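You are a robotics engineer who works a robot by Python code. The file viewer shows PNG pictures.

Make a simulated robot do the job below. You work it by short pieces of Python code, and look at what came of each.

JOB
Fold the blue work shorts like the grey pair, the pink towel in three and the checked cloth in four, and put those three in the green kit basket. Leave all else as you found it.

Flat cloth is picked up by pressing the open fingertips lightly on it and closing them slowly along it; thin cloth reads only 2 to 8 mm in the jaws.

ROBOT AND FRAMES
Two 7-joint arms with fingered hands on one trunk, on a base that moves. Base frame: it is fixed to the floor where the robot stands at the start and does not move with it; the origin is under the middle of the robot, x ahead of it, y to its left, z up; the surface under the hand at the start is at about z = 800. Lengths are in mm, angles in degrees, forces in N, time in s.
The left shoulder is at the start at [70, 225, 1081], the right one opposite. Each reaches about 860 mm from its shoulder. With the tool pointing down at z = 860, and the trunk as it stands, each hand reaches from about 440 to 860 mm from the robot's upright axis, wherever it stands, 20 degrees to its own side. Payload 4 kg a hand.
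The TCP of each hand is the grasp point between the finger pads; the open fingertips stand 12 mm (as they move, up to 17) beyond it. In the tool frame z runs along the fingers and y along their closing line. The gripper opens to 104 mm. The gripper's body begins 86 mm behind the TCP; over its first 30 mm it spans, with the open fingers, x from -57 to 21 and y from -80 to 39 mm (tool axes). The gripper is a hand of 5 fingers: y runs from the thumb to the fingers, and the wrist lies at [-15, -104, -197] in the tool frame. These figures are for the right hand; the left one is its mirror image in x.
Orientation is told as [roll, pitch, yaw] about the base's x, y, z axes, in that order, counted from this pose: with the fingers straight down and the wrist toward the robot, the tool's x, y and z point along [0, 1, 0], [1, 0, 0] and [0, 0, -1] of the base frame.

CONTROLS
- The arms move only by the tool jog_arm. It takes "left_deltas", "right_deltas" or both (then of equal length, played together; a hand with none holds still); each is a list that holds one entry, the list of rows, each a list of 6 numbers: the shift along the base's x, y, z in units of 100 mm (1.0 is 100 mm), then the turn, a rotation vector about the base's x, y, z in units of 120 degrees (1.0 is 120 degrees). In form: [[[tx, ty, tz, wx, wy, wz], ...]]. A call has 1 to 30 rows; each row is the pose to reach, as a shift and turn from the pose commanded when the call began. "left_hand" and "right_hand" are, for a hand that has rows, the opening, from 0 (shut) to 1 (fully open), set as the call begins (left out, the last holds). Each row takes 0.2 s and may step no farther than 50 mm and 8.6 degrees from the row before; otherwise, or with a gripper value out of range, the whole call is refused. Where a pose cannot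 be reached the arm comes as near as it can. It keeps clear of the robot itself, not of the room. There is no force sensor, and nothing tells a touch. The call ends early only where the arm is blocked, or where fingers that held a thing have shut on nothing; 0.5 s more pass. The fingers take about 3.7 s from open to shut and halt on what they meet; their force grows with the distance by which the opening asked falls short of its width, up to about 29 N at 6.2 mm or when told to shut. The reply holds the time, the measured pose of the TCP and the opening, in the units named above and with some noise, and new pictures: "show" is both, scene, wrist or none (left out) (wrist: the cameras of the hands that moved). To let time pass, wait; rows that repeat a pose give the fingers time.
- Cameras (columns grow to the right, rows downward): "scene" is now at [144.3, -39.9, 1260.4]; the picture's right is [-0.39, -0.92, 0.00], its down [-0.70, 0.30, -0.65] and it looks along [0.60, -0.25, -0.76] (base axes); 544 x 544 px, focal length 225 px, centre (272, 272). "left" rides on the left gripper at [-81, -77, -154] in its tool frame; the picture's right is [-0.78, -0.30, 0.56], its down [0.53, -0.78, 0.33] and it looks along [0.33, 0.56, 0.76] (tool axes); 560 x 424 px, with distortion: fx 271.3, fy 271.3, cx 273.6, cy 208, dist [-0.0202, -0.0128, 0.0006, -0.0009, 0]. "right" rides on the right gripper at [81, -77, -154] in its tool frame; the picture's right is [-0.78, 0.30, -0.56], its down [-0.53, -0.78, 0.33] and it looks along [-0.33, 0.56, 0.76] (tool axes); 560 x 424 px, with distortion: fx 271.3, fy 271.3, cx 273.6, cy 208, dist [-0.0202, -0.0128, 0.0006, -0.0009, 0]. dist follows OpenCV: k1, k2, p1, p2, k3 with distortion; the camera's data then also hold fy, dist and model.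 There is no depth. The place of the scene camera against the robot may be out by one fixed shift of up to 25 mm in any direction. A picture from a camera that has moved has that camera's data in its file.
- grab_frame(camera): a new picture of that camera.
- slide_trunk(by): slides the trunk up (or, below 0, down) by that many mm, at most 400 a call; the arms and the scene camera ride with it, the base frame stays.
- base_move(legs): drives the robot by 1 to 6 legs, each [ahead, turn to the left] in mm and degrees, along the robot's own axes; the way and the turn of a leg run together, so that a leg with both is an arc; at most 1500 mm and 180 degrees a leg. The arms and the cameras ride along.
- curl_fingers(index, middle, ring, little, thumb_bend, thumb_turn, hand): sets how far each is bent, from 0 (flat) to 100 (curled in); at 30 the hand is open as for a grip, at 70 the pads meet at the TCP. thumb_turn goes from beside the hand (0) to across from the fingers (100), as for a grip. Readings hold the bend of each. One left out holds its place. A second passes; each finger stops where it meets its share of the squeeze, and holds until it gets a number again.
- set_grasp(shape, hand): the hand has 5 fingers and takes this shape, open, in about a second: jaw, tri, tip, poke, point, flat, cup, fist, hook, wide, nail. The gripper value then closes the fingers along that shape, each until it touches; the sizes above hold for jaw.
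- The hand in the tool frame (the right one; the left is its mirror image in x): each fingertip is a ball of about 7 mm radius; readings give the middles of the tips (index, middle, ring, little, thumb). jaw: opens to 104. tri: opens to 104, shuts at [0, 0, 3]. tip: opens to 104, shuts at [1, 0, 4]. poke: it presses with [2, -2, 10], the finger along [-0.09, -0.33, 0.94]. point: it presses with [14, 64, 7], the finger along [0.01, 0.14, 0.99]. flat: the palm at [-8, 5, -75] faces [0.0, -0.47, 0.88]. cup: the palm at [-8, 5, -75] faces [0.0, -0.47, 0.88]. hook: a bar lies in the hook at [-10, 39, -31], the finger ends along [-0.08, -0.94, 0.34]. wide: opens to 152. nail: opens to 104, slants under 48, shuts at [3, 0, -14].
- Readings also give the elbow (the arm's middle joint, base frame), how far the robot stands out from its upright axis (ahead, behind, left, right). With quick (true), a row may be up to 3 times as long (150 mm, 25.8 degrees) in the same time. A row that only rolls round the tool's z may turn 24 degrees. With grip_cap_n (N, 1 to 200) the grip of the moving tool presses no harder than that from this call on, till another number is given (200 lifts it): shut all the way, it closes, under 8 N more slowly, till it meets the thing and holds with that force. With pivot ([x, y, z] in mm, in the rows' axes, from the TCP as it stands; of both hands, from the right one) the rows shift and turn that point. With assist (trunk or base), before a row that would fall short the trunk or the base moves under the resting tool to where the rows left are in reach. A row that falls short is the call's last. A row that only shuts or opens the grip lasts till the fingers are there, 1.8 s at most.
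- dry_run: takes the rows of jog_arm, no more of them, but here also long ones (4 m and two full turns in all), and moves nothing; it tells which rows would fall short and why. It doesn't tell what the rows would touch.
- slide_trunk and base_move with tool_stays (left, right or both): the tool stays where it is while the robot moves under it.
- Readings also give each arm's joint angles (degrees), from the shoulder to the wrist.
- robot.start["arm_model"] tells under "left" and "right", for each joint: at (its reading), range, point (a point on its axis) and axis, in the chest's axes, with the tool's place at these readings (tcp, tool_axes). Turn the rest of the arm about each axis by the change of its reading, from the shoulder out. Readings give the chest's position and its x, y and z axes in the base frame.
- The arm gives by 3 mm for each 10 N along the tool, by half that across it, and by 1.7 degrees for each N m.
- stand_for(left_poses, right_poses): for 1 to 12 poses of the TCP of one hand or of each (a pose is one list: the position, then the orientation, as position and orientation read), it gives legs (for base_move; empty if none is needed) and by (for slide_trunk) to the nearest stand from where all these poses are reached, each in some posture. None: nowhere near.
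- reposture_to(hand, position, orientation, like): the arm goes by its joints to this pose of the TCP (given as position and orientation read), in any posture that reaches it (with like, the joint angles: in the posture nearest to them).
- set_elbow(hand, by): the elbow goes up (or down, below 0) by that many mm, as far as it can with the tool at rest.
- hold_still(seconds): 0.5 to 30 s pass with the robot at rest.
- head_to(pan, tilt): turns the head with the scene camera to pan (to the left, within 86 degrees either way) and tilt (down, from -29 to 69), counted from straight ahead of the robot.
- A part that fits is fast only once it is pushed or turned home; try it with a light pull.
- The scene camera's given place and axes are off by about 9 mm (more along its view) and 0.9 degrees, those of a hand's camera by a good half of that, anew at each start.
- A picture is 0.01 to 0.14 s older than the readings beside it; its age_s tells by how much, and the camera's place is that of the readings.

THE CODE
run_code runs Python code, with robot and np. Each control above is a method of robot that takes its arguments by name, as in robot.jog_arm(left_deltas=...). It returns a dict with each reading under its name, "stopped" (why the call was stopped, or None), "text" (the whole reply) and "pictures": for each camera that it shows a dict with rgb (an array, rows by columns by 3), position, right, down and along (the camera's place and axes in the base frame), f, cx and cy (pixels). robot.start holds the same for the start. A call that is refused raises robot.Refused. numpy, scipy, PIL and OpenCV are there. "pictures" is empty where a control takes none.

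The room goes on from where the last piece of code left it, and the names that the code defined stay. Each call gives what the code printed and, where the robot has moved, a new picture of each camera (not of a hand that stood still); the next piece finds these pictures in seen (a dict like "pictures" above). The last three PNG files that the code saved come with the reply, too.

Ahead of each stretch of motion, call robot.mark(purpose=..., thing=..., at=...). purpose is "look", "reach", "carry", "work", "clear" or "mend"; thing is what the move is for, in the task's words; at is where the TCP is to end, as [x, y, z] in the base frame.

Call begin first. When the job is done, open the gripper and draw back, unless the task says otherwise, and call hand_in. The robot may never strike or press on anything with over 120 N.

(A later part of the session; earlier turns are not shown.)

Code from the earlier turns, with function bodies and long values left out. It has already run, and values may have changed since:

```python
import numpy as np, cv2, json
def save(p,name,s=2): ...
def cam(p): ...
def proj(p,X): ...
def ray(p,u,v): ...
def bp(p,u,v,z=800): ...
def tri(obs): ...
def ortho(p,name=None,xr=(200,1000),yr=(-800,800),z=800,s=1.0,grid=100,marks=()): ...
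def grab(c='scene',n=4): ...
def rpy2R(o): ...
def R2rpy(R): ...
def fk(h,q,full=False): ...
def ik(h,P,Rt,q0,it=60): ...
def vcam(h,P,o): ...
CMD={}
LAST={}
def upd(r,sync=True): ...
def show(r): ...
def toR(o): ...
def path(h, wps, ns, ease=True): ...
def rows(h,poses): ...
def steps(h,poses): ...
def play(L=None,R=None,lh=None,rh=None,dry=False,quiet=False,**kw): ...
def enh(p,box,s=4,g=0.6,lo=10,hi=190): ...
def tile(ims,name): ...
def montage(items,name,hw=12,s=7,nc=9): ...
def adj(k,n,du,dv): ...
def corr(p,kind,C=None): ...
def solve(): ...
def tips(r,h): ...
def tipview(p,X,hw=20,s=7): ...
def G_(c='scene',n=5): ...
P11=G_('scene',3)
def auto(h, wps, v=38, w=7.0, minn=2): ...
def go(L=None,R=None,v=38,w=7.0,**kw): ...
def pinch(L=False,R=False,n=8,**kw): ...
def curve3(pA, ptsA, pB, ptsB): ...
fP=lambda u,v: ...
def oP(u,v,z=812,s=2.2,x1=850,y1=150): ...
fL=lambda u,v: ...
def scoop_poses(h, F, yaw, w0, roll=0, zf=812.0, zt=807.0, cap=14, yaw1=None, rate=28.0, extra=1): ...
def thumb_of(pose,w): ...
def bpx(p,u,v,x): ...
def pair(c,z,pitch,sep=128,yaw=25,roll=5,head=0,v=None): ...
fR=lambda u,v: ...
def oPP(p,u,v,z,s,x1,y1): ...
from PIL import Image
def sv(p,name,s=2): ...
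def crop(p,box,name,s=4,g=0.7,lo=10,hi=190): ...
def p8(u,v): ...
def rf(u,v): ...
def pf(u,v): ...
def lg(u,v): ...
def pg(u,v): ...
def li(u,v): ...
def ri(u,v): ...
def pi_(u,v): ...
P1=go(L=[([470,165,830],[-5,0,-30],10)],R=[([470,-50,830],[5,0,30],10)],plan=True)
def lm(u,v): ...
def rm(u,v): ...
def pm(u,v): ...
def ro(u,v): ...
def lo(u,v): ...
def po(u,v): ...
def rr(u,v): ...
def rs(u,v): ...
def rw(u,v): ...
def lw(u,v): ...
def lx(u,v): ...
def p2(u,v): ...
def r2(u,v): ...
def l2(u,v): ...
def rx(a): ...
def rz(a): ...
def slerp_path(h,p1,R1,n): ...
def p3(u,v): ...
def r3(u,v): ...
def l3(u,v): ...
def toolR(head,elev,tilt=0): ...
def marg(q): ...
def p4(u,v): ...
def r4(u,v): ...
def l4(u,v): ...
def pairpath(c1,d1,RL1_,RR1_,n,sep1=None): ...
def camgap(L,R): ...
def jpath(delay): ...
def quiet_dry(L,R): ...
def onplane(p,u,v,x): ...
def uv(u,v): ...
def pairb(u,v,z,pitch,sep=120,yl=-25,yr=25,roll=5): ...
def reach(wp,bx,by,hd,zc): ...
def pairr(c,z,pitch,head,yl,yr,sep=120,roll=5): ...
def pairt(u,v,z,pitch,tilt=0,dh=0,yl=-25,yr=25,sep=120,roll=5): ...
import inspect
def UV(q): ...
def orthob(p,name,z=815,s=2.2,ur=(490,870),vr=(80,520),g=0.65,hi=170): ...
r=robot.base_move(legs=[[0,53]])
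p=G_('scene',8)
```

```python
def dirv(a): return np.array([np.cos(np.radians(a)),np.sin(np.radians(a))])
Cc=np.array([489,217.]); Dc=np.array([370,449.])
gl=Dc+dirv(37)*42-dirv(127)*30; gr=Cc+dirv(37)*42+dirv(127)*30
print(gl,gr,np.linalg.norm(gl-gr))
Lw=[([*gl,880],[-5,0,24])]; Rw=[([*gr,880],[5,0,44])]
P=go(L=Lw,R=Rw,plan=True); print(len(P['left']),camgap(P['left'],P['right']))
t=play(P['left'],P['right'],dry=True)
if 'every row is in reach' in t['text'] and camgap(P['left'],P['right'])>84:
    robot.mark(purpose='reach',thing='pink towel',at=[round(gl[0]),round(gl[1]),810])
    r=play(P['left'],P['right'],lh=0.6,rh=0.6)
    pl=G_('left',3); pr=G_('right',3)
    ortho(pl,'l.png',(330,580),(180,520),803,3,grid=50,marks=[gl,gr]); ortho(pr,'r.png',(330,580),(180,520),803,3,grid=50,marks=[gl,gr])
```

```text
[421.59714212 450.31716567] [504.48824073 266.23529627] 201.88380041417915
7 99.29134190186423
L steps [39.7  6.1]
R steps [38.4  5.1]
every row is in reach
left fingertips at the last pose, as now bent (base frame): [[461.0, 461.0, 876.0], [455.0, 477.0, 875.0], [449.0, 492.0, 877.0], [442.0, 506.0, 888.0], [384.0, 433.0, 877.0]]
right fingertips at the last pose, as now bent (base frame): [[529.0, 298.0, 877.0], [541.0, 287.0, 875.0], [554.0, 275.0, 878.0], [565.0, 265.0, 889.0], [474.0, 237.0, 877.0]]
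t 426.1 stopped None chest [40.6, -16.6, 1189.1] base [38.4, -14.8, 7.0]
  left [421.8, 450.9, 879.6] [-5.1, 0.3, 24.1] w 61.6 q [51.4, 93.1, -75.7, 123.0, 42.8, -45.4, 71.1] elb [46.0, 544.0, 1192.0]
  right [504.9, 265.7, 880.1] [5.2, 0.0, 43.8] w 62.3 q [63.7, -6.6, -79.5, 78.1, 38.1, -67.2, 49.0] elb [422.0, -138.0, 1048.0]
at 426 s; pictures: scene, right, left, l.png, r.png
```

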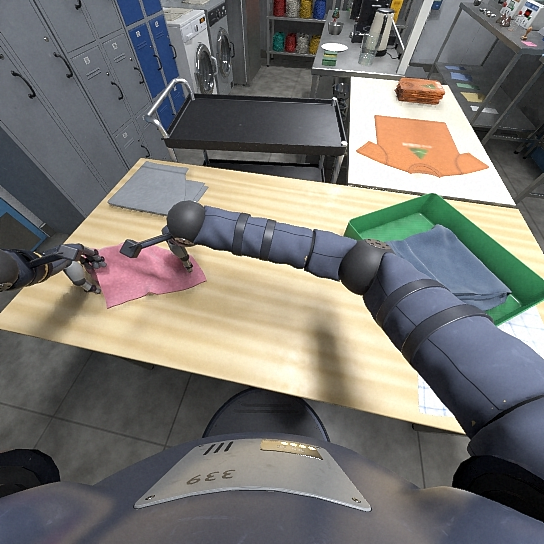

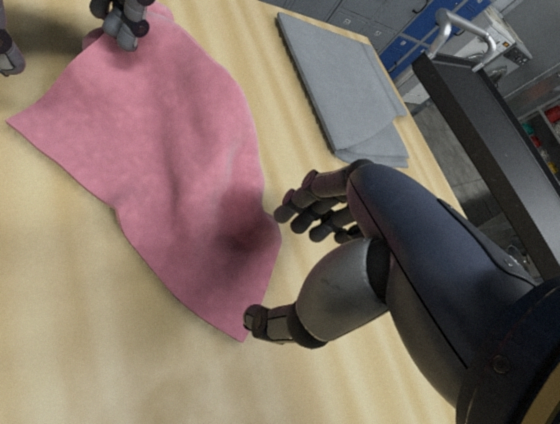

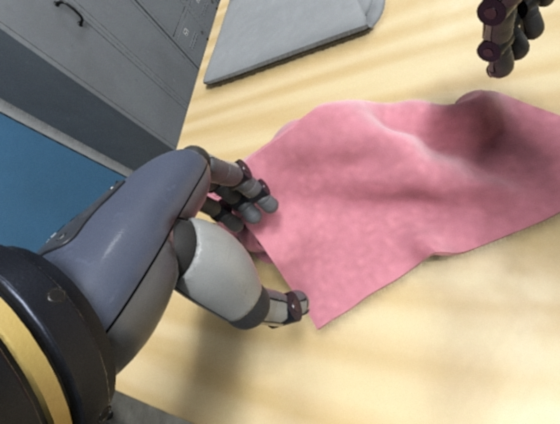

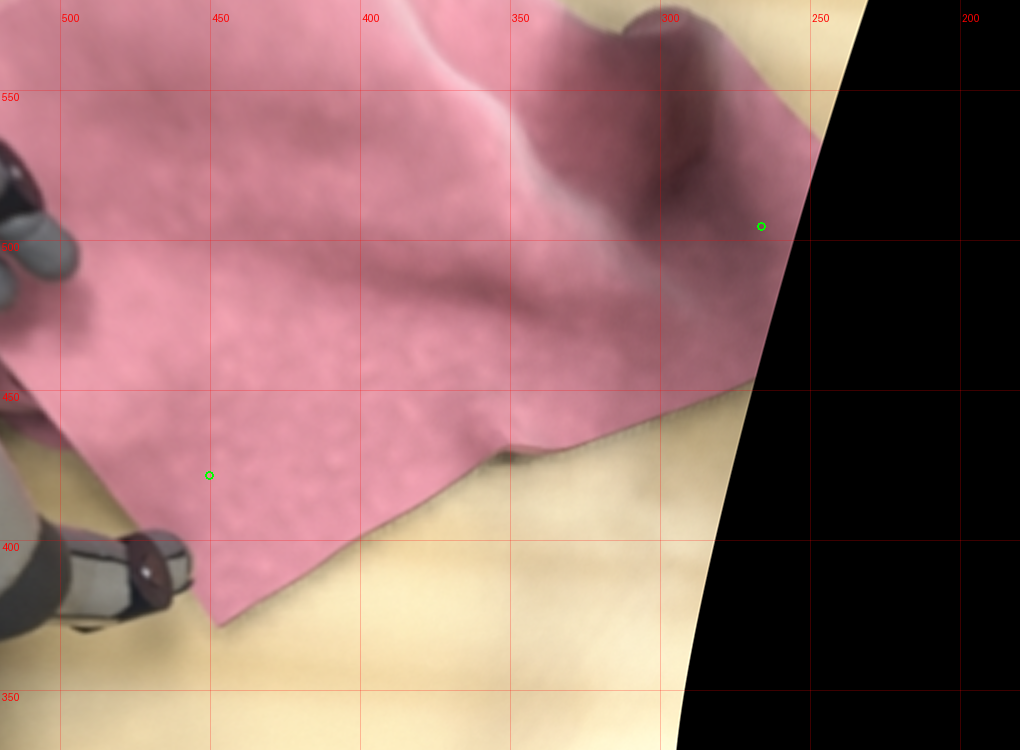

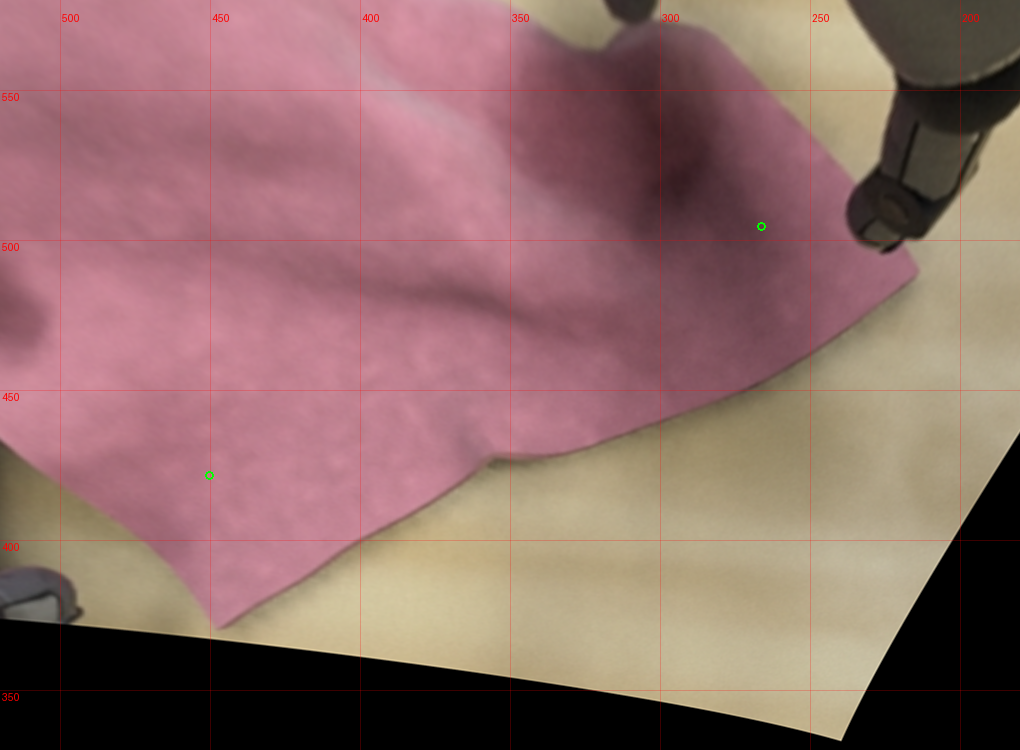

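```python
pl=G_('left',8); pr=G_('right',8)
def hmap(pa,pb,xr,yr,zs,s=1.0,win=21):
    sc=[]
    for z in zs:
        A=ortho(pa,None,xr,yr,z,s).astype(np.float32)[...,1]; B=ortho(pb,None,xr,yr,z,s).astype(np.float32)[...,1]
        A=np.log(A+5);B=np.log(B+5)
        A=cv2.GaussianBlur(A,(0,0),1.2)-cv2.GaussianBlur(A,(0,0),5); B=cv2.GaussianBlur(B,(0,0),1.2)-cv2.GaussianBlur(B,(0,0),5)
        f=lambda X: cv2.GaussianBlur(X,(0,0),win/3)
        sc.append(f(A*B)/np.sqrt(f(A*A)*f(B*B)+1e-12))
    sc=np.array(sc); return np.array(zs)[sc.argmax(0)],sc.max(0)
Z,Q=hmap(pl,pr,(360,580),(220,520),np.arange(798,860,1.0))
print('     ',list(range(510,229,-20)))
for x in range(560,369,-10): print(x,' '.join(('%4d'%Z[580-x,520-y] if Q[580-x,520-y]>0.5 else '   .') for y in range(510,229,-20)))
```

```text
[510, 490, 470, 450, 430, 410, 390, 370, 350, 330, 310, 290, 270, 250, 230]
560  839  847  849  859    .    .  859  836  832  825    .  798  808    .    .
550  844  851  849  859  859    .  859  840  832  829    .  799  807    .    .
540    .  854  854  858    .    .  859  843  834  830  821  799  806    .    .
530    .  859  859    .    .    .    .  844  830  832  824  800    .    .    .
520    .    .  859  844    .    .    .  846  823  819  806  799    .    .    .
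510    .    .    .  848  858  853  855  849  822  818  804  801    .    .    .
500  843    .    .  846  845  848  854  845  827  818  803  803    .    .    .
490  844    .    .  844  834  836  836  831  830  819  805  802    .    .    .
480    .    .    .  835  824  823  819  822  820  818  809  803    .    .    .
470    .  840  833  821  815  809  819  821  816  813  807    .    .    .    .
460    .  840  835  820  812  804  802  803  810  808  805    .    .    .    .
450  837  845  838  822  809  802  802  805  807  805  804    .    .    .    .
440  836  845  842  822  805  802  802  807  813  804  801    .    .    .    .
430  836  842  842  807  804  803  803  804  815  810  799    .    .    .    .
420    .  841  841  805  803  804  798  798  813  816  798    .    .    .    .
410    .    .    .    .  804  800  798  798  809  805    .    .    .    .    .
400    .    .    .    .  803  798  798  798  805  804    .    .    .    .    .
390    .    .    .    .  798  798  798  801  806  806    .    .    .    .    .
380    .    .    .    .    .    .  798  805  807  806    .    .    .    .    .
370    .    .    .    .    .    .  798  800  803  801    .    .    .    .    .
at 426 s; pictures: none, as the robot has not moved
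```

```python
print(pl['position'],pr['position'])
crop(pl,(215,170,415,345),'l.png',5,g=0.9,lo=40,hi=255); crop(pr,(0,0,200,175),'r.png',5,g=0.9,lo=20,hi=210)
ps=G_('scene',8); crop(ps,(70,230,170,320),'s.png',9,g=0.9,lo=20,hi=240)
```

```text
[ 373.57588991  358.29498353 1043.00476583] [ 401.07019057  262.11667874 1041.50324215]
at 426 s; pictures: l.png, r.png, s.png
```

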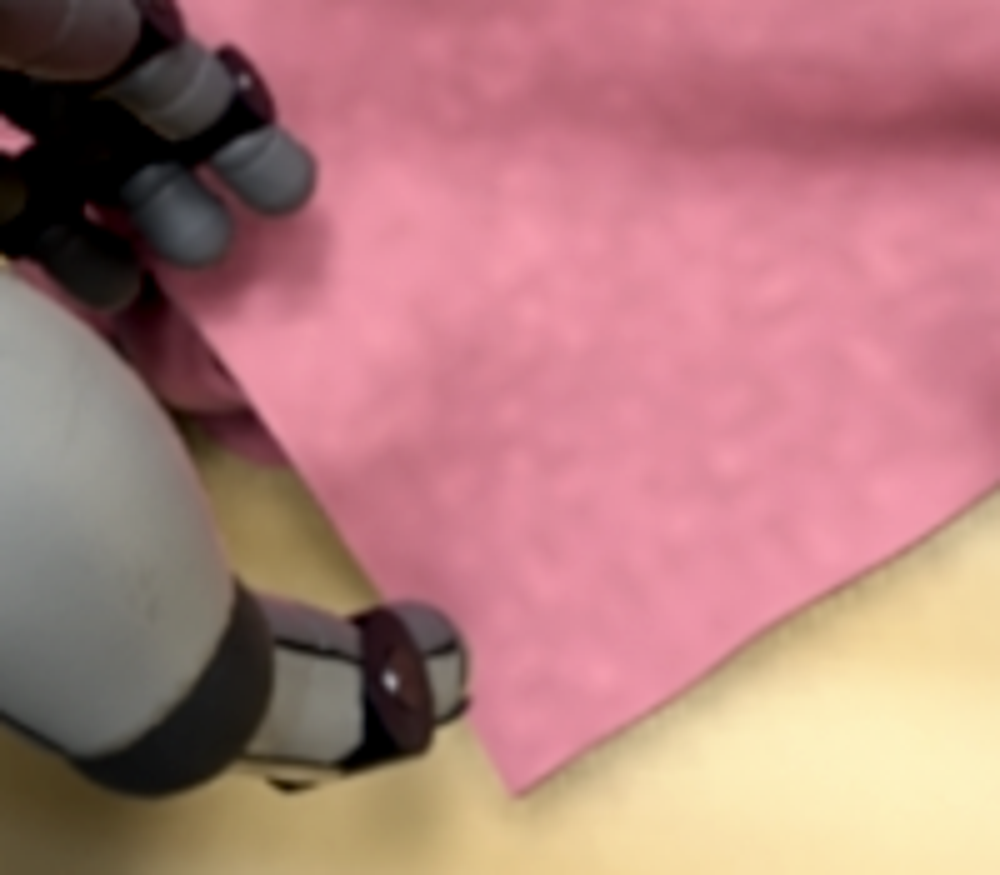

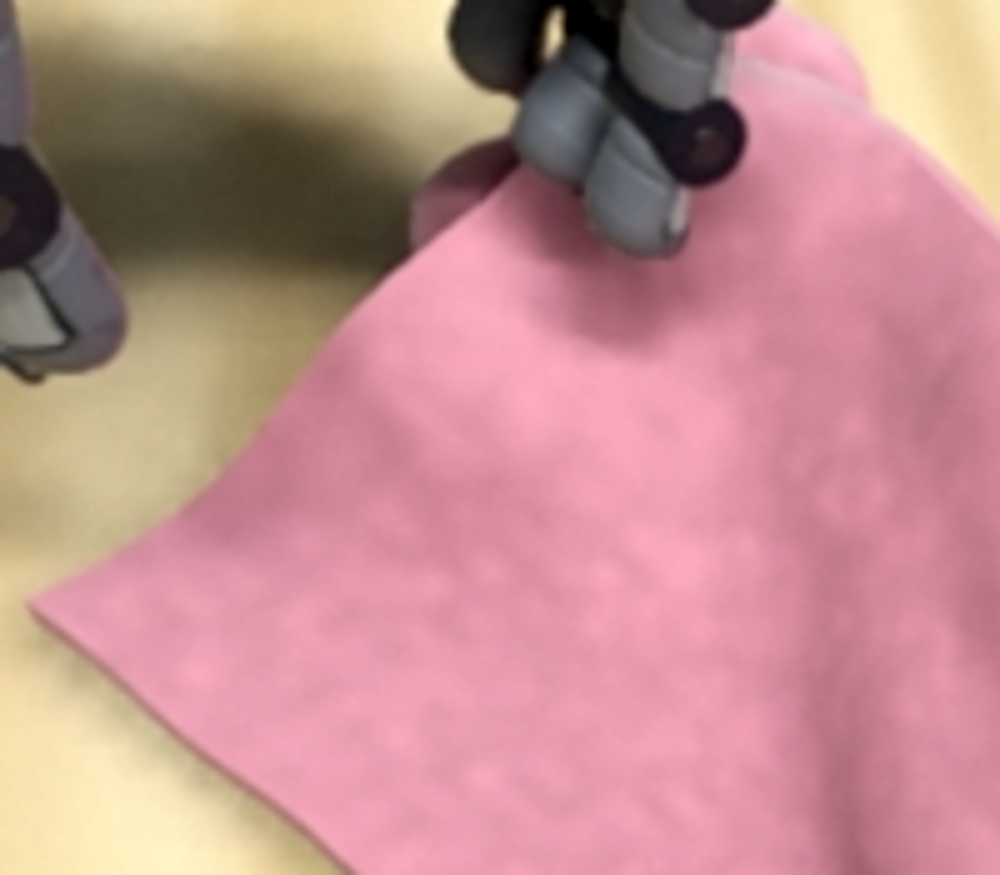

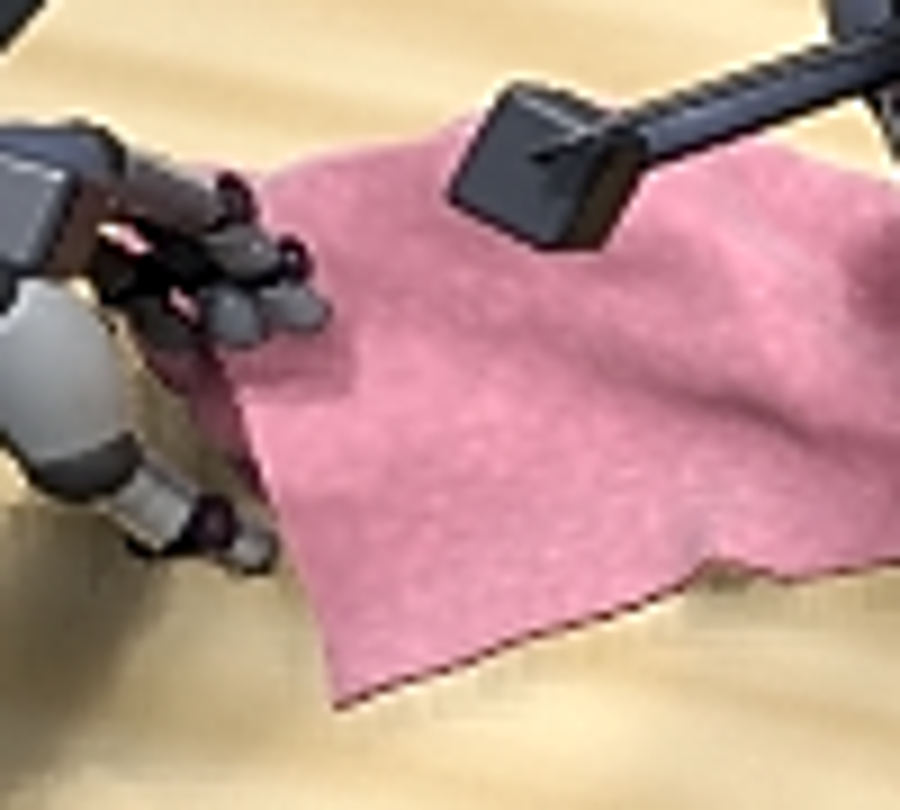

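```python
def tcp_for_mid(h,F,zf,o,w=62):
    f=np.array([11.0 if h=='left' else -11.0,w/2+8,4.4]); return list(np.array([F[0],F[1],zf])-rpy2R(o)@f)
o=[-4,6,26]
F0=np.array([410,443.]); F1=F0-dirv(33)*48
a0=tcp_for_mid('left',F0,830,o); a1=tcp_for_mid('left',F0,808,o); a2=tcp_for_mid('left',F1,808,o); a3=tcp_for_mid('left',F1+dirv(33)*20,850,[-5,2,25])
Lw=[(a0,o,25),(a1,o,8),(a2,o,14),(list(np.array(a2)+[0,0,15]),o,15),(a3,[-5,2,25],20)]
P=go(L=Lw,plan=True); print(len(P['left']),camgap(P['left'],[CMD['right']]*len(P['left'])))
print(np.round([x[0] for x in P['left']]))
t=play(P['left'],None,dry=True)
```

```text
14 87.32920569390572
[[409. 440. 870.]
 [390. 425. 854.]
 [381. 417. 842.]
 [380. 417. 831.]
 [380. 417. 822.]
 [380. 417. 817.]
 [374. 413. 817.]
 [359. 403. 817.]
 [345. 394. 817.]
 [340. 391. 817.]
 [340. 391. 825.]
 [341. 391. 835.]
 [349. 397. 848.]
 [356. 402. 857.]]
L steps [28.3  2.3]
every row is in reach
left fingertips at the last pose, as now bent (base frame): [[393.0, 412.0, 852.0], [387.0, 428.0, 850.0], [380.0, 443.0, 853.0], [372.0, 456.0, 862.0], [321.0, 385.0, 855.0]]
at 426 s; pictures: scene
```

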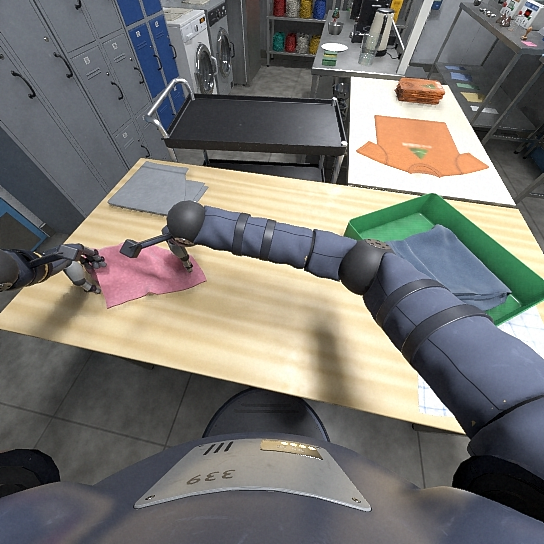

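```python
robot.mark(purpose='work',thing='pink towel',at=[340,391,817])
r=play(P['left'],None)
pl=G_('left',5); pr=G_('right',5)
ortho(pl,'l.png',(290,580),(180,540),803,2.6,grid=50); ortho(pr,'r.png',(290,580),(180,540),803,2.6,grid=50)
Z,Q=hmap(pl,pr,(320,580),(220,520),np.arange(798,860,1.0))
print('     ',list(range(510,229,-20)))
for x in range(540,329,-10): print(x,' '.join(('%4d'%Z[580-x,520-y] if Q[580-x,520-y]>0.6 else '   .') for y in range(510,229,-20)))
```

```text
t 429.7 stopped None chest [40.7, -16.6, 1189.1] base [38.4, -14.8, 7.0]
  left [356.7, 402.4, 856.2] [-5.1, 1.9, 24.8] w 61.6 q [44.2, 97.2, -79.9, 135.5, 26.6, -47.8, 88.1] elb [29.0, 541.0, 1207.0]
  right [505.0, 265.7, 880.1] [5.2, 0.0, 43.8] w 62.3 q [63.7, -6.6, -79.5, 78.1, 38.1, -67.2, 49.0] elb [422.0, -138.0, 1048.0]
      [510, 490, 470, 450, 430, 410, 390, 370, 350, 330, 310, 290, 270, 250, 230]
540    .    .    .    .    .    .    .  798  834  829  830  816  809  806  820
530  859    .    .    .    .    .    .    .  823  829  831  818  810    .  830
520  859  859    .    .    .  846  859  837  823  819  821  809  807  840  837
510    .  859    .    .  845  853  853  839  825  810  808  807  805  845    .
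500    .    .  859    .  852  857  840  838  830  810  805  808  804    .    .
490    .    .  859  850  859  859  836  835  827  807  805  805  803    .    .
480    .    .  858  856  830  824  828  824  812  805  805  805  805  804    .
470    .    .    .    .  825  815  811  811  808  805  805  807  806  804  804
460    .    .    .    .  819  809  808  808  807  804  805  808  805  804  804
450    .    .    .    .    .  807  805  806  805  805  805  807  804  804  804
440    .    .    .    .    .  805  804  804  805  806  806  805  804  805  802
430    .    .    .    .    .  805  804  804  805  807  805  804  805  804  798
420    .    .    .    .    .  804  804  805  806  807  804  804  805  799  828
410    .    .    .    .    .  804  805  805  806  804  803  804  804  798    .
400    .    .    .    .    .  804  805  805  804  803  803  802  803    .    .
390    .    .    .    .    .    .  804  803  804  802  802  802  803    .    .
380    .    .    .    .    .    .    .    .  801  798  801  801  802    .    .
370    .    .    .    .    .    .    .    .    .    .    .    .    .    .    .
360    .    .    .    .    .    .    .    .    .    .    .    .    .    .    .
350    .    .    .    .    .    .    .    .    .    .    .  814    .    .    .
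340    .    .    .    .    .    .    .    .  800  804  808  813    .    .  798
330    .    .    .    .    .    .    .    .    .    .    .    .    .    .    .
at 430 s; pictures: scene, left, l.png, r.png
```

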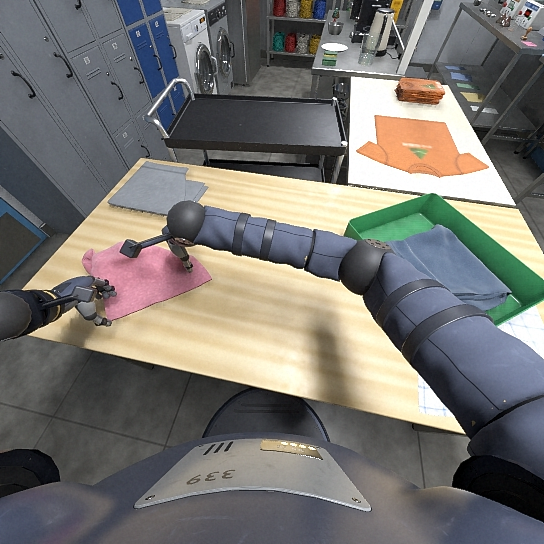

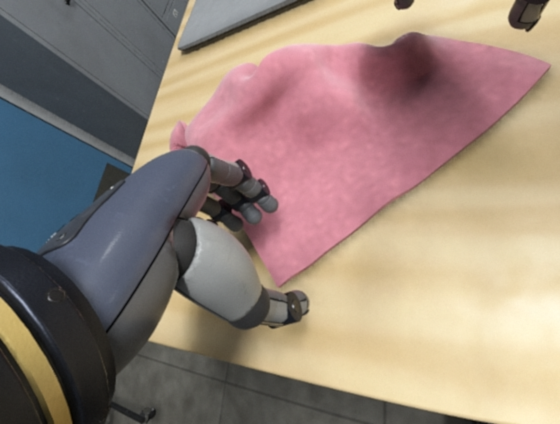

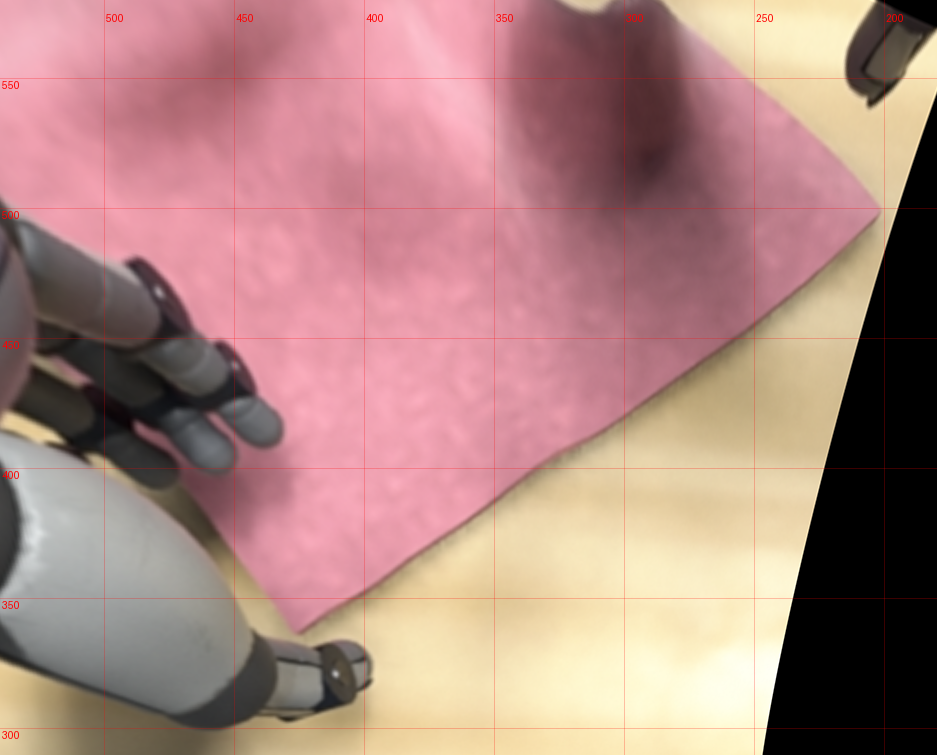

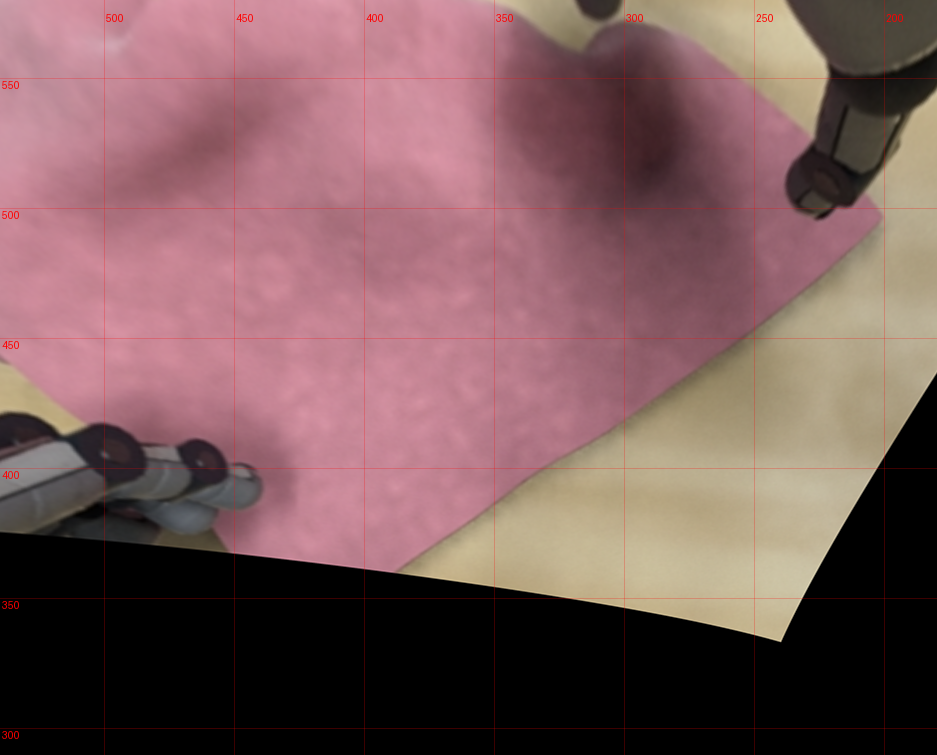

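```python
Dc=np.array([337,425.]); Cc=np.array([498,201.])
gl=Dc+dirv(33)*43-dirv(123)*31; gr=Cc+dirv(42)*43+dirv(132)*33
oL=[-4,0,24]; oR=[4,0,46]
Lw=[([*gl,835],oL,22),([*gl,811],oL,8)]; Rw=[([*gr,835],oR,22),([*gr,811],oR,8)]
P=go(L=Lw,R=Rw,plan=True); print(gl,gr,np.linalg.norm(gl-gr),len(P['left']),camgap(P['left'],P['right']))
robot.mark(purpose='reach',thing='pink towel',at=[round(gl[0]),round(gl[1]),811])
r=play(P['left'],P['right'])
r=pinch(True,True,n=11)
pl=G_('left',3); pr=G_('right',3)
crop(pl,(170,150,400,350),'l.png',4,g=0.9,lo=10,hi=255); crop(pr,(150,150,380,350),'r.png',4,g=0.9,lo=10,hi=220)
```

```text
[389.94664451 422.4206909 ] [507.87391749 254.29639531] 205.35973431557926 5 95.11067080283654
t 431.2 stopped None chest [39.5, -17.6, 1189.4] base [38.4, -14.8, 7.0]
  left [390.8, 421.7, 814.2] [-4.0, -0.5, 23.9] w 61.6 q [42.1, 89.3, -81.1, 125.2, 19.8, -44.9, 89.6] elb [60.0, 544.0, 1174.0]
  right [508.4, 253.9, 814.3] [4.1, -0.4, 46.2] w 62.3 q [63.6, -4.7, -89.9, 74.0, 38.8, -55.7, 51.0] elb [423.0, -149.0, 1044.0]
t 436.3 stopped None chest [39.2, -17.9, 1189.2] base [38.4, -14.8, 7.0]
  left [391.1, 421.1, 814.8] [-4.0, -0.4, 23.8] w 0.0 q [42.2, 89.3, -81.0, 125.2, 20.1, -44.9, 89.3] elb [60.0, 544.0, 1174.0]
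  right [507.2, 254.4, 815.3] [4.2, -0.2, 46.2] w 0.0 q [63.7, -4.9, -89.8, 74.0, 39.1, -56.0, 50.9] elb [423.0, -148.0, 1044.0]
left [[-5.7, 4.7, 5.6], [9.4, 4.2, 2.9], [27.9, -0.6, 0.7], [43.1, 1.7, -12.5], [-0.6, -13.2, 3.2]]
right [[7.5, 3.0, 3.9], [-11.0, 5.1, 4.3], [-28.1, 1.1, 0.7], [-42.3, 2.5, -11.9], [-1.5, -13.2, 2.5]]
at 436 s; pictures: scene, right, left, l.png, r.png
```

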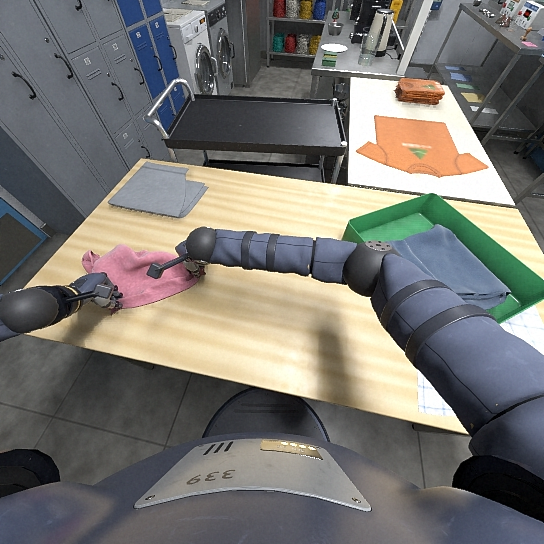

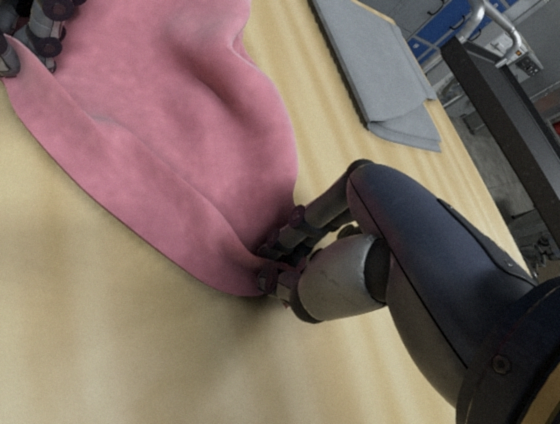

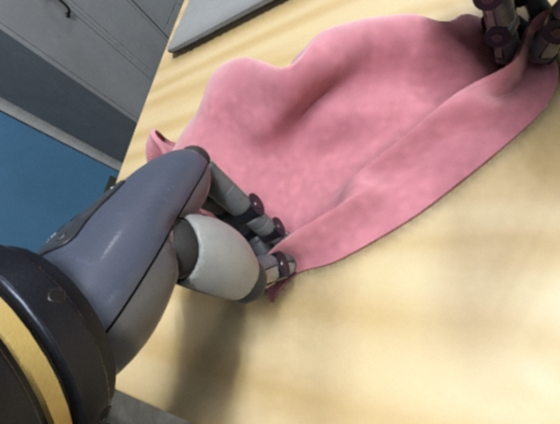

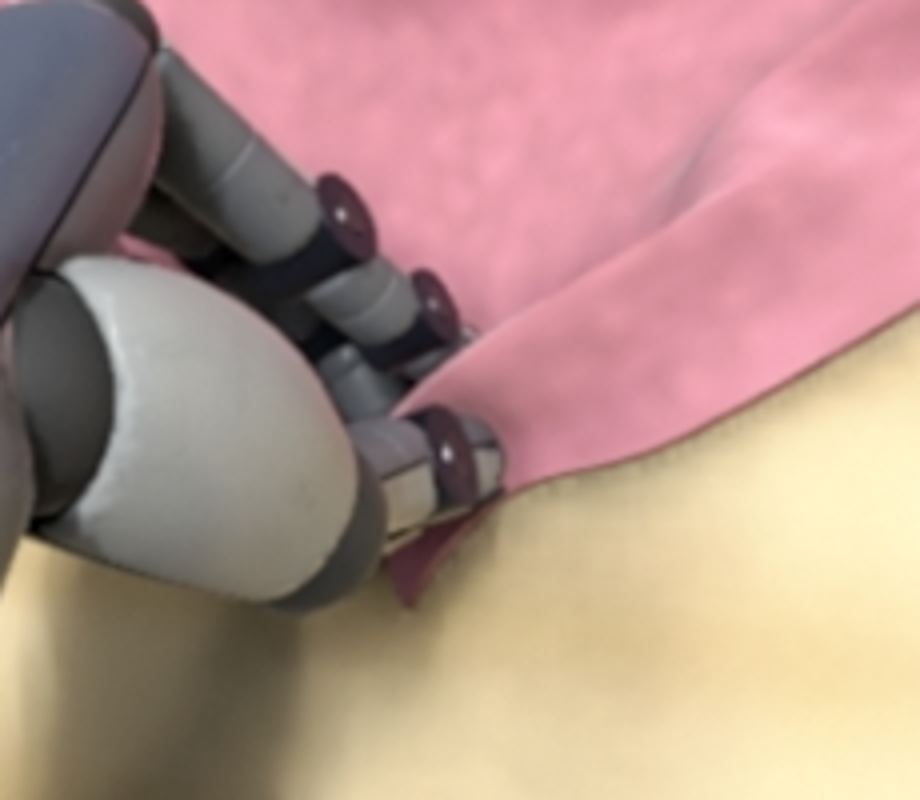

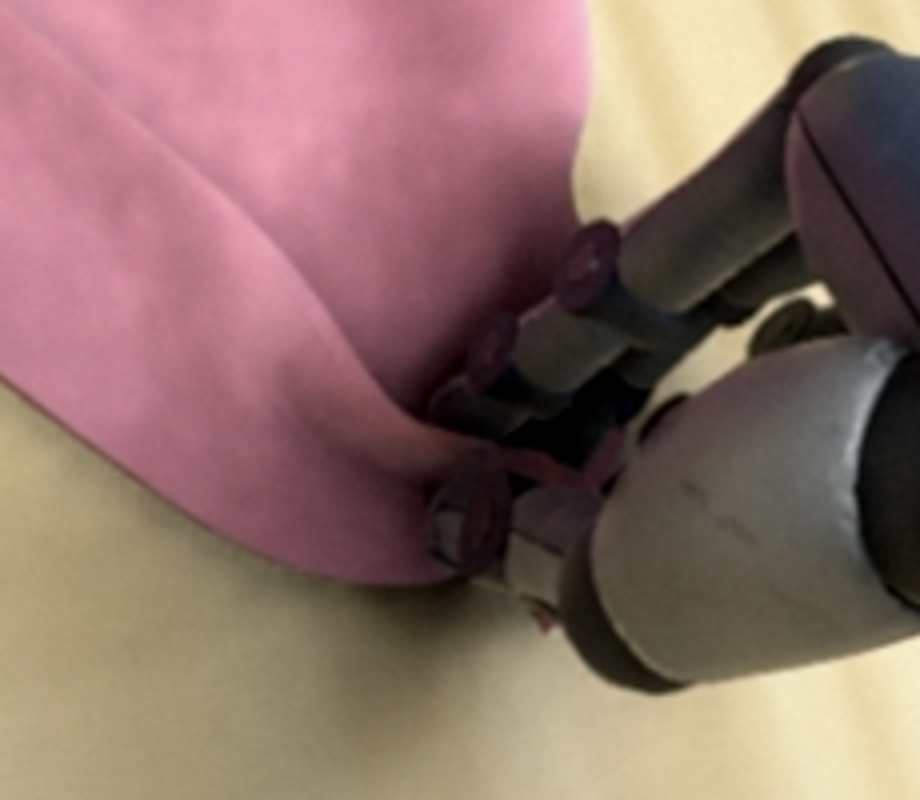

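```python
def pt(c,z,pitch,head,sep=205,yl=-11,yr=11,roll=4): return pairr(c,z,pitch,head,yl,yr,sep,roll)
c0=(CMD['left'][0][:2]+CMD['right'][0][:2])/2; print(c0)
w=[pt(c0+dirv(35)*10,870,-5,35),pt(c0+dirv(35)*50,1030,-25,30,sep=208),pt([560,240],1250,-45,18,sep=210),pt([600,110],1400,-58,7,sep=210)]
P=go(L=[a for a,b in w],R=[b for a,b in w],v=32,w=6,plan=True)
print(len(P['left']),camgap(P['left'],P['right']))
t=play(P['left'],P['right'],dry=True)
if 'every row is in reach' in t['text']:
    robot.mark(purpose='carry',thing='pink towel',at=[round(float(x)) for x in w[-1][0][0]])
    r=play(P['left'],P['right'])
    print(r['left_fingertips'][4],r['right_fingertips'][4])
    p=G_('scene',6); crop(p,(100,0,400,320),'s.png',3,g=0.9,lo=5,hi=240)
```

```text
[448.910281   338.35854311]
23 98.65308310327065
L steps [36.5  4.3]
R steps [35.3  4.3]
every row is in reach
left fingertips at the last pose, as now bent (base frame): [[593.0, 208.0, 1401.0], [594.0, 224.0, 1401.0], [591.0, 242.0, 1398.0], [584.0, 258.0, 1406.0], [583.0, 213.0, 1387.0]]
right fingertips at the last pose, as now bent (base frame): [[615.0, 14.0, 1401.0], [622.0, -3.0, 1402.0], [623.0, -20.0, 1400.0], [620.0, -37.0, 1407.0], [608.0, 3.0, 1387.0]]
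t 441.5 stopped None chest [40.7, -16.2, 1188.7] base [38.4, -14.8, 7.0]
  left [588.2, 214.1, 1399.0] [-3.8, -57.7, -3.9] w 0.0 q [90.3, 46.1, -42.4, 117.2, 38.6, -69.9, 49.9] elb [291.0, 471.0, 1205.0]
  right [612.7, 5.8, 1400.0] [4.0, -58.1, 17.9] w 0.0 q [98.1, 30.1, -53.9, 114.2, 27.1, -78.9, 60.2] elb [443.0, -346.0, 1242.0]
[-1.9, -9.8, 2.9] [-1.0, -9.0, 2.9]
at 442 s; pictures: scene, right, left, s.png
```

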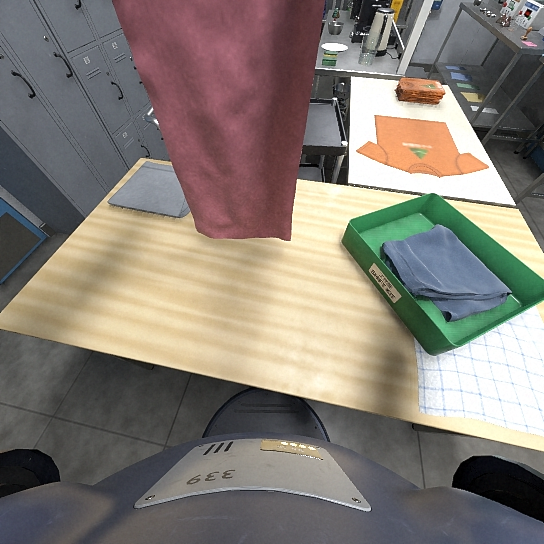

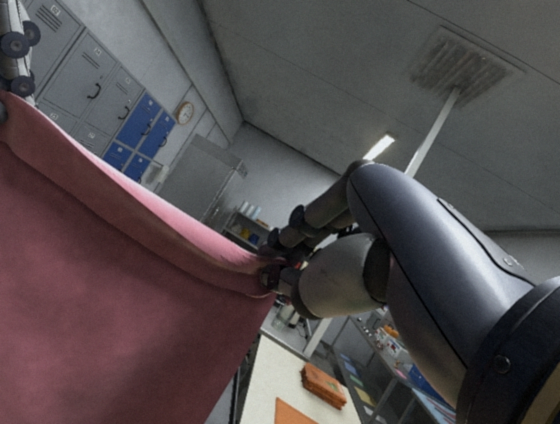

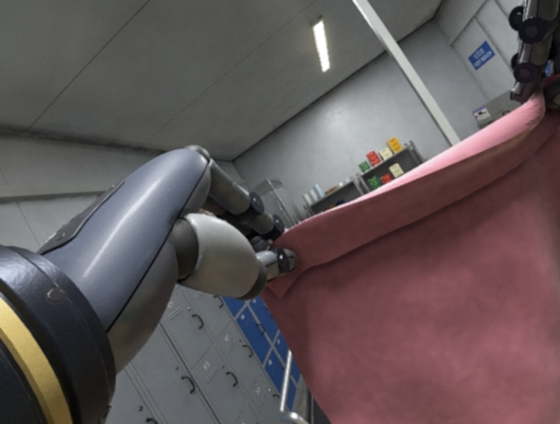

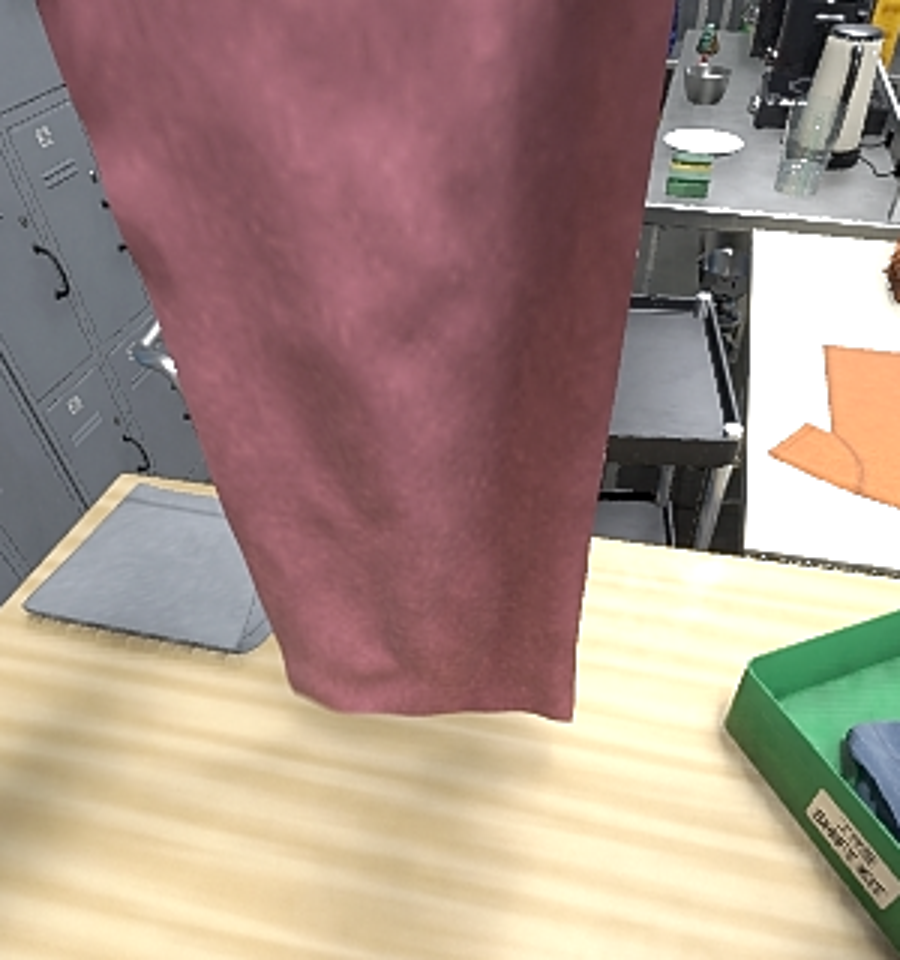

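```python
a=(100+292/3,688/3); b=(100+573/3,722/3); m=(100+430/3,713/3)
for z in (820,840,860,880,900,920):
    A=bp(p,*a,z);B=bp(p,*b,z);M=bp(p,*m,z); print(z,np.round(A[:2]),np.round(M[:2]),np.round(B[:2]),round(np.linalg.norm(A-B)))
print(p['position'])
crop(p,(180,200,310,260),'s.png',8,g=0.9,lo=5,hi=240)
```

```text
820 [659. 293.] [647. 140.] [657.  -9.] 302
840 [642. 282.] [630. 135.] [640.  -9.] 291
860 [625. 271.] [613. 130.] [623.  -9.] 280
880 [607. 260.] [597. 124.] [606.  -9.] 268
900 [590. 249.] [580. 119.] [589.  -8.] 257
920 [573. 238.] [563. 113.] [571.  -8.] 246
[ 192.01006103   -4.55648127 1360.42575086]
at 442 s; pictures: s.png
```

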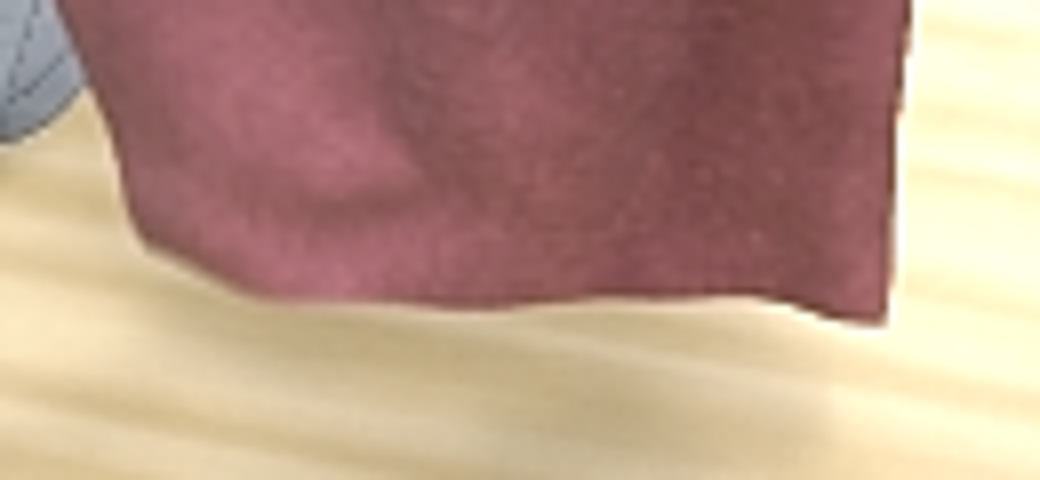

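```python
HT=3
def ln(x): return [x,55+(x-480)*np.tan(np.radians(HT))]
w=[pt(ln(490),1352,-46,HT,sep=210),pt(ln(475),1325,-44,HT,sep=210),pt(ln(540),1300,-45,HT,sep=210),pt(ln(620),1250,-46,HT,sep=210)]
wall=w+[pt(ln(750),1100,-50,HT,sep=210),pt(ln(865),965,-52,HT,sep=210)]
P=go(L=[a for a,b in wall],R=[b for a,b in wall],v=22,w=5,plan=True)
t=play(P['left'],P['right'],dry=True)
P=go(L=[a for a,b in w],R=[b for a,b in w],v=20,w=5,plan=True)
print(len(P['left']),camgap(P['left'],P['right']))
if 'every row is in reach' in t['text']:
    robot.mark(purpose='work',thing='pink towel',at=[round(float(x)) for x in w[-1][0][0]])
    r=play(P['left'],P['right'])
    print(r['left_fingertips'][4],r['right_fingertips'][4])
    p=G_('scene',6); crop(p,(160,170,360,330),'s.png',5,g=0.9,lo=5,hi=240)
```

```text
L steps [28.2  1.9]
R steps [28.2  1.9]
every row is in reach
left fingertips at the last pose, as now bent (base frame): [[867.0, 173.0, 967.0], [868.0, 189.0, 966.0], [865.0, 208.0, 963.0], [860.0, 224.0, 972.0], [856.0, 178.0, 955.0]]
right fingertips at the last pose, as now bent (base frame): [[875.0, -21.0, 966.0], [885.0, -39.0, 967.0], [880.0, -56.0, 964.0], [875.0, -73.0, 972.0], [867.0, -32.0, 955.0]]
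18 135.81442998584558
t 449.0 stopped None chest [40.8, -16.9, 1190.4] base [38.4, -14.8, 7.0]
  left [615.5, 166.9, 1249.7] [-4.0, -45.8, -7.8] w 0.0 q [77.4, 44.7, -50.1, 121.6, 33.0, -67.3, 55.0] elb [295.0, 464.0, 1150.0]
  right [625.9, -43.5, 1249.7] [3.8, -45.8, 14.1] w 0.0 q [91.6, 43.8, -66.8, 125.1, 27.7, -77.5, 71.3] elb [413.0, -414.0, 1205.0]
[-1.9, -9.8, 2.9] [-1.0, -9.0, 2.9]
at 449 s; pictures: scene, right, left, s.png
```

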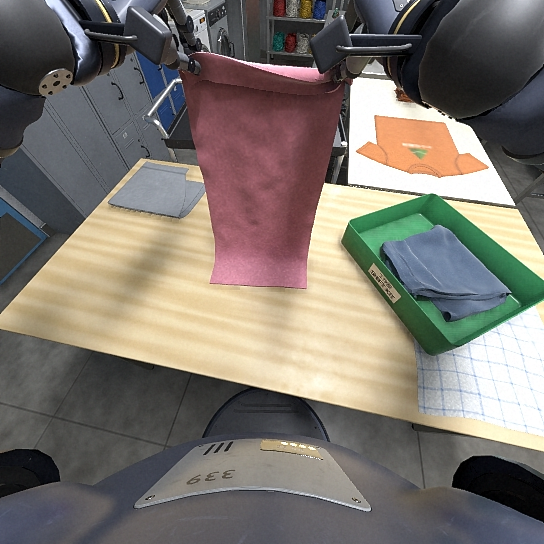

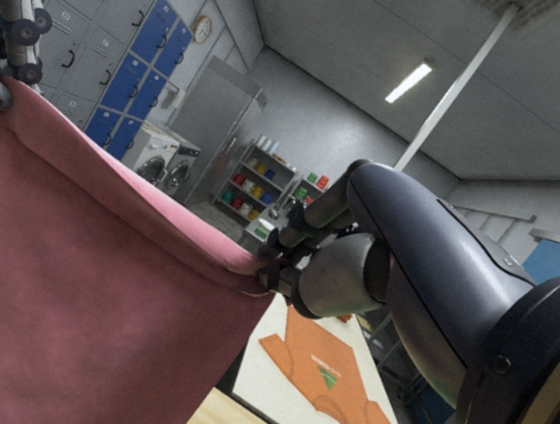

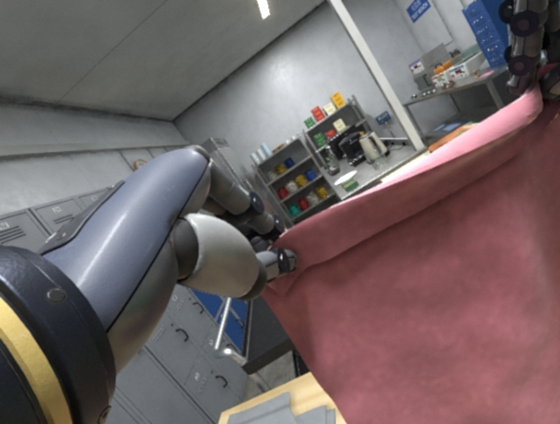

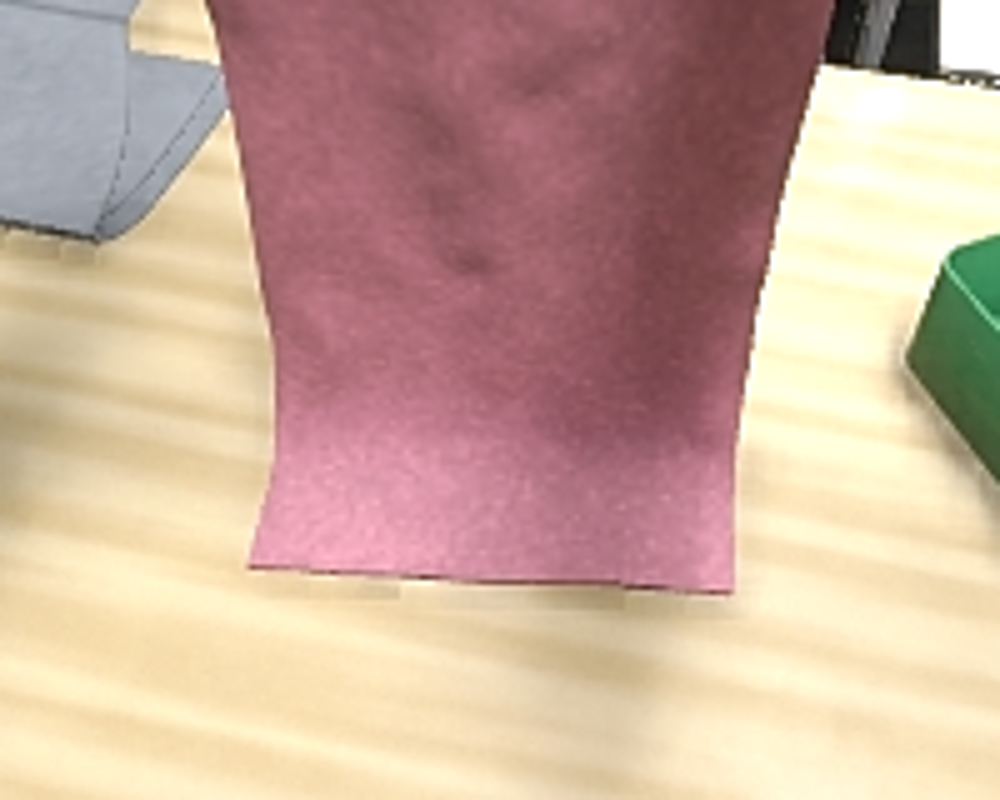

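```python
A=bp(p,160+249/5-0.4,170+568/5-0.4,803);B=bp(p,160+734/5-0.4,170+593/5-0.4,803); print(np.round(A),np.round(B),np.linalg.norm(A-B), np.degrees(np.arctan2(B[0]-A[0],A[1]-B[1])))
def mask_pink(pp):
    im=pp['rgb'].astype(np.float32); return (im[...,0]-im[...,1]>18)&(im[...,2]>im[...,1]-2)
M=mask_pink(p)
nrm=np.array([*dirv(HT+90),0.])
pts=[]
for v_ in range(282,76,-6):
    xs=np.where(M[v_,170:360])[0]+170
    u_=xs.min()-0.5
    d=ray(p,u_,v_); o_=np.array(p['position'])
    d=d[1] if isinstance(d,tuple) else d
    s_=((A-o_)@nrm)/(d@nrm); pts.append(o_+d*s_)
pts=np.array(pts); print(np.round(pts[::2]))
```

```text
[482. 205. 803.] [506. -69. 803.] 274.92427491232525 4.971010507264055
[[ 490.  206.  797.]
 [ 525.  208.  807.]
 [ 560.  209.  817.]
 [ 591.  211.  836.]
 [ 608.  212.  870.]
 [ 611.  212.  914.]
 [ 626.  213.  943.]
 [ 628.  213.  981.]
 [ 630.  213. 1015.]
 [ 643.  214. 1038.]
 [ 628.  213. 1076.]
 [ 635.  213. 1099.]
 [ 631.  213. 1125.]
 [ 637.  213. 1144.]
 [ 648.  214. 1160.]
 [ 648.  214. 1179.]
 [ 653.  214. 1196.]
 [ 658.  215. 1211.]]
at 449 s; pictures: none, as the robot has not moved
```

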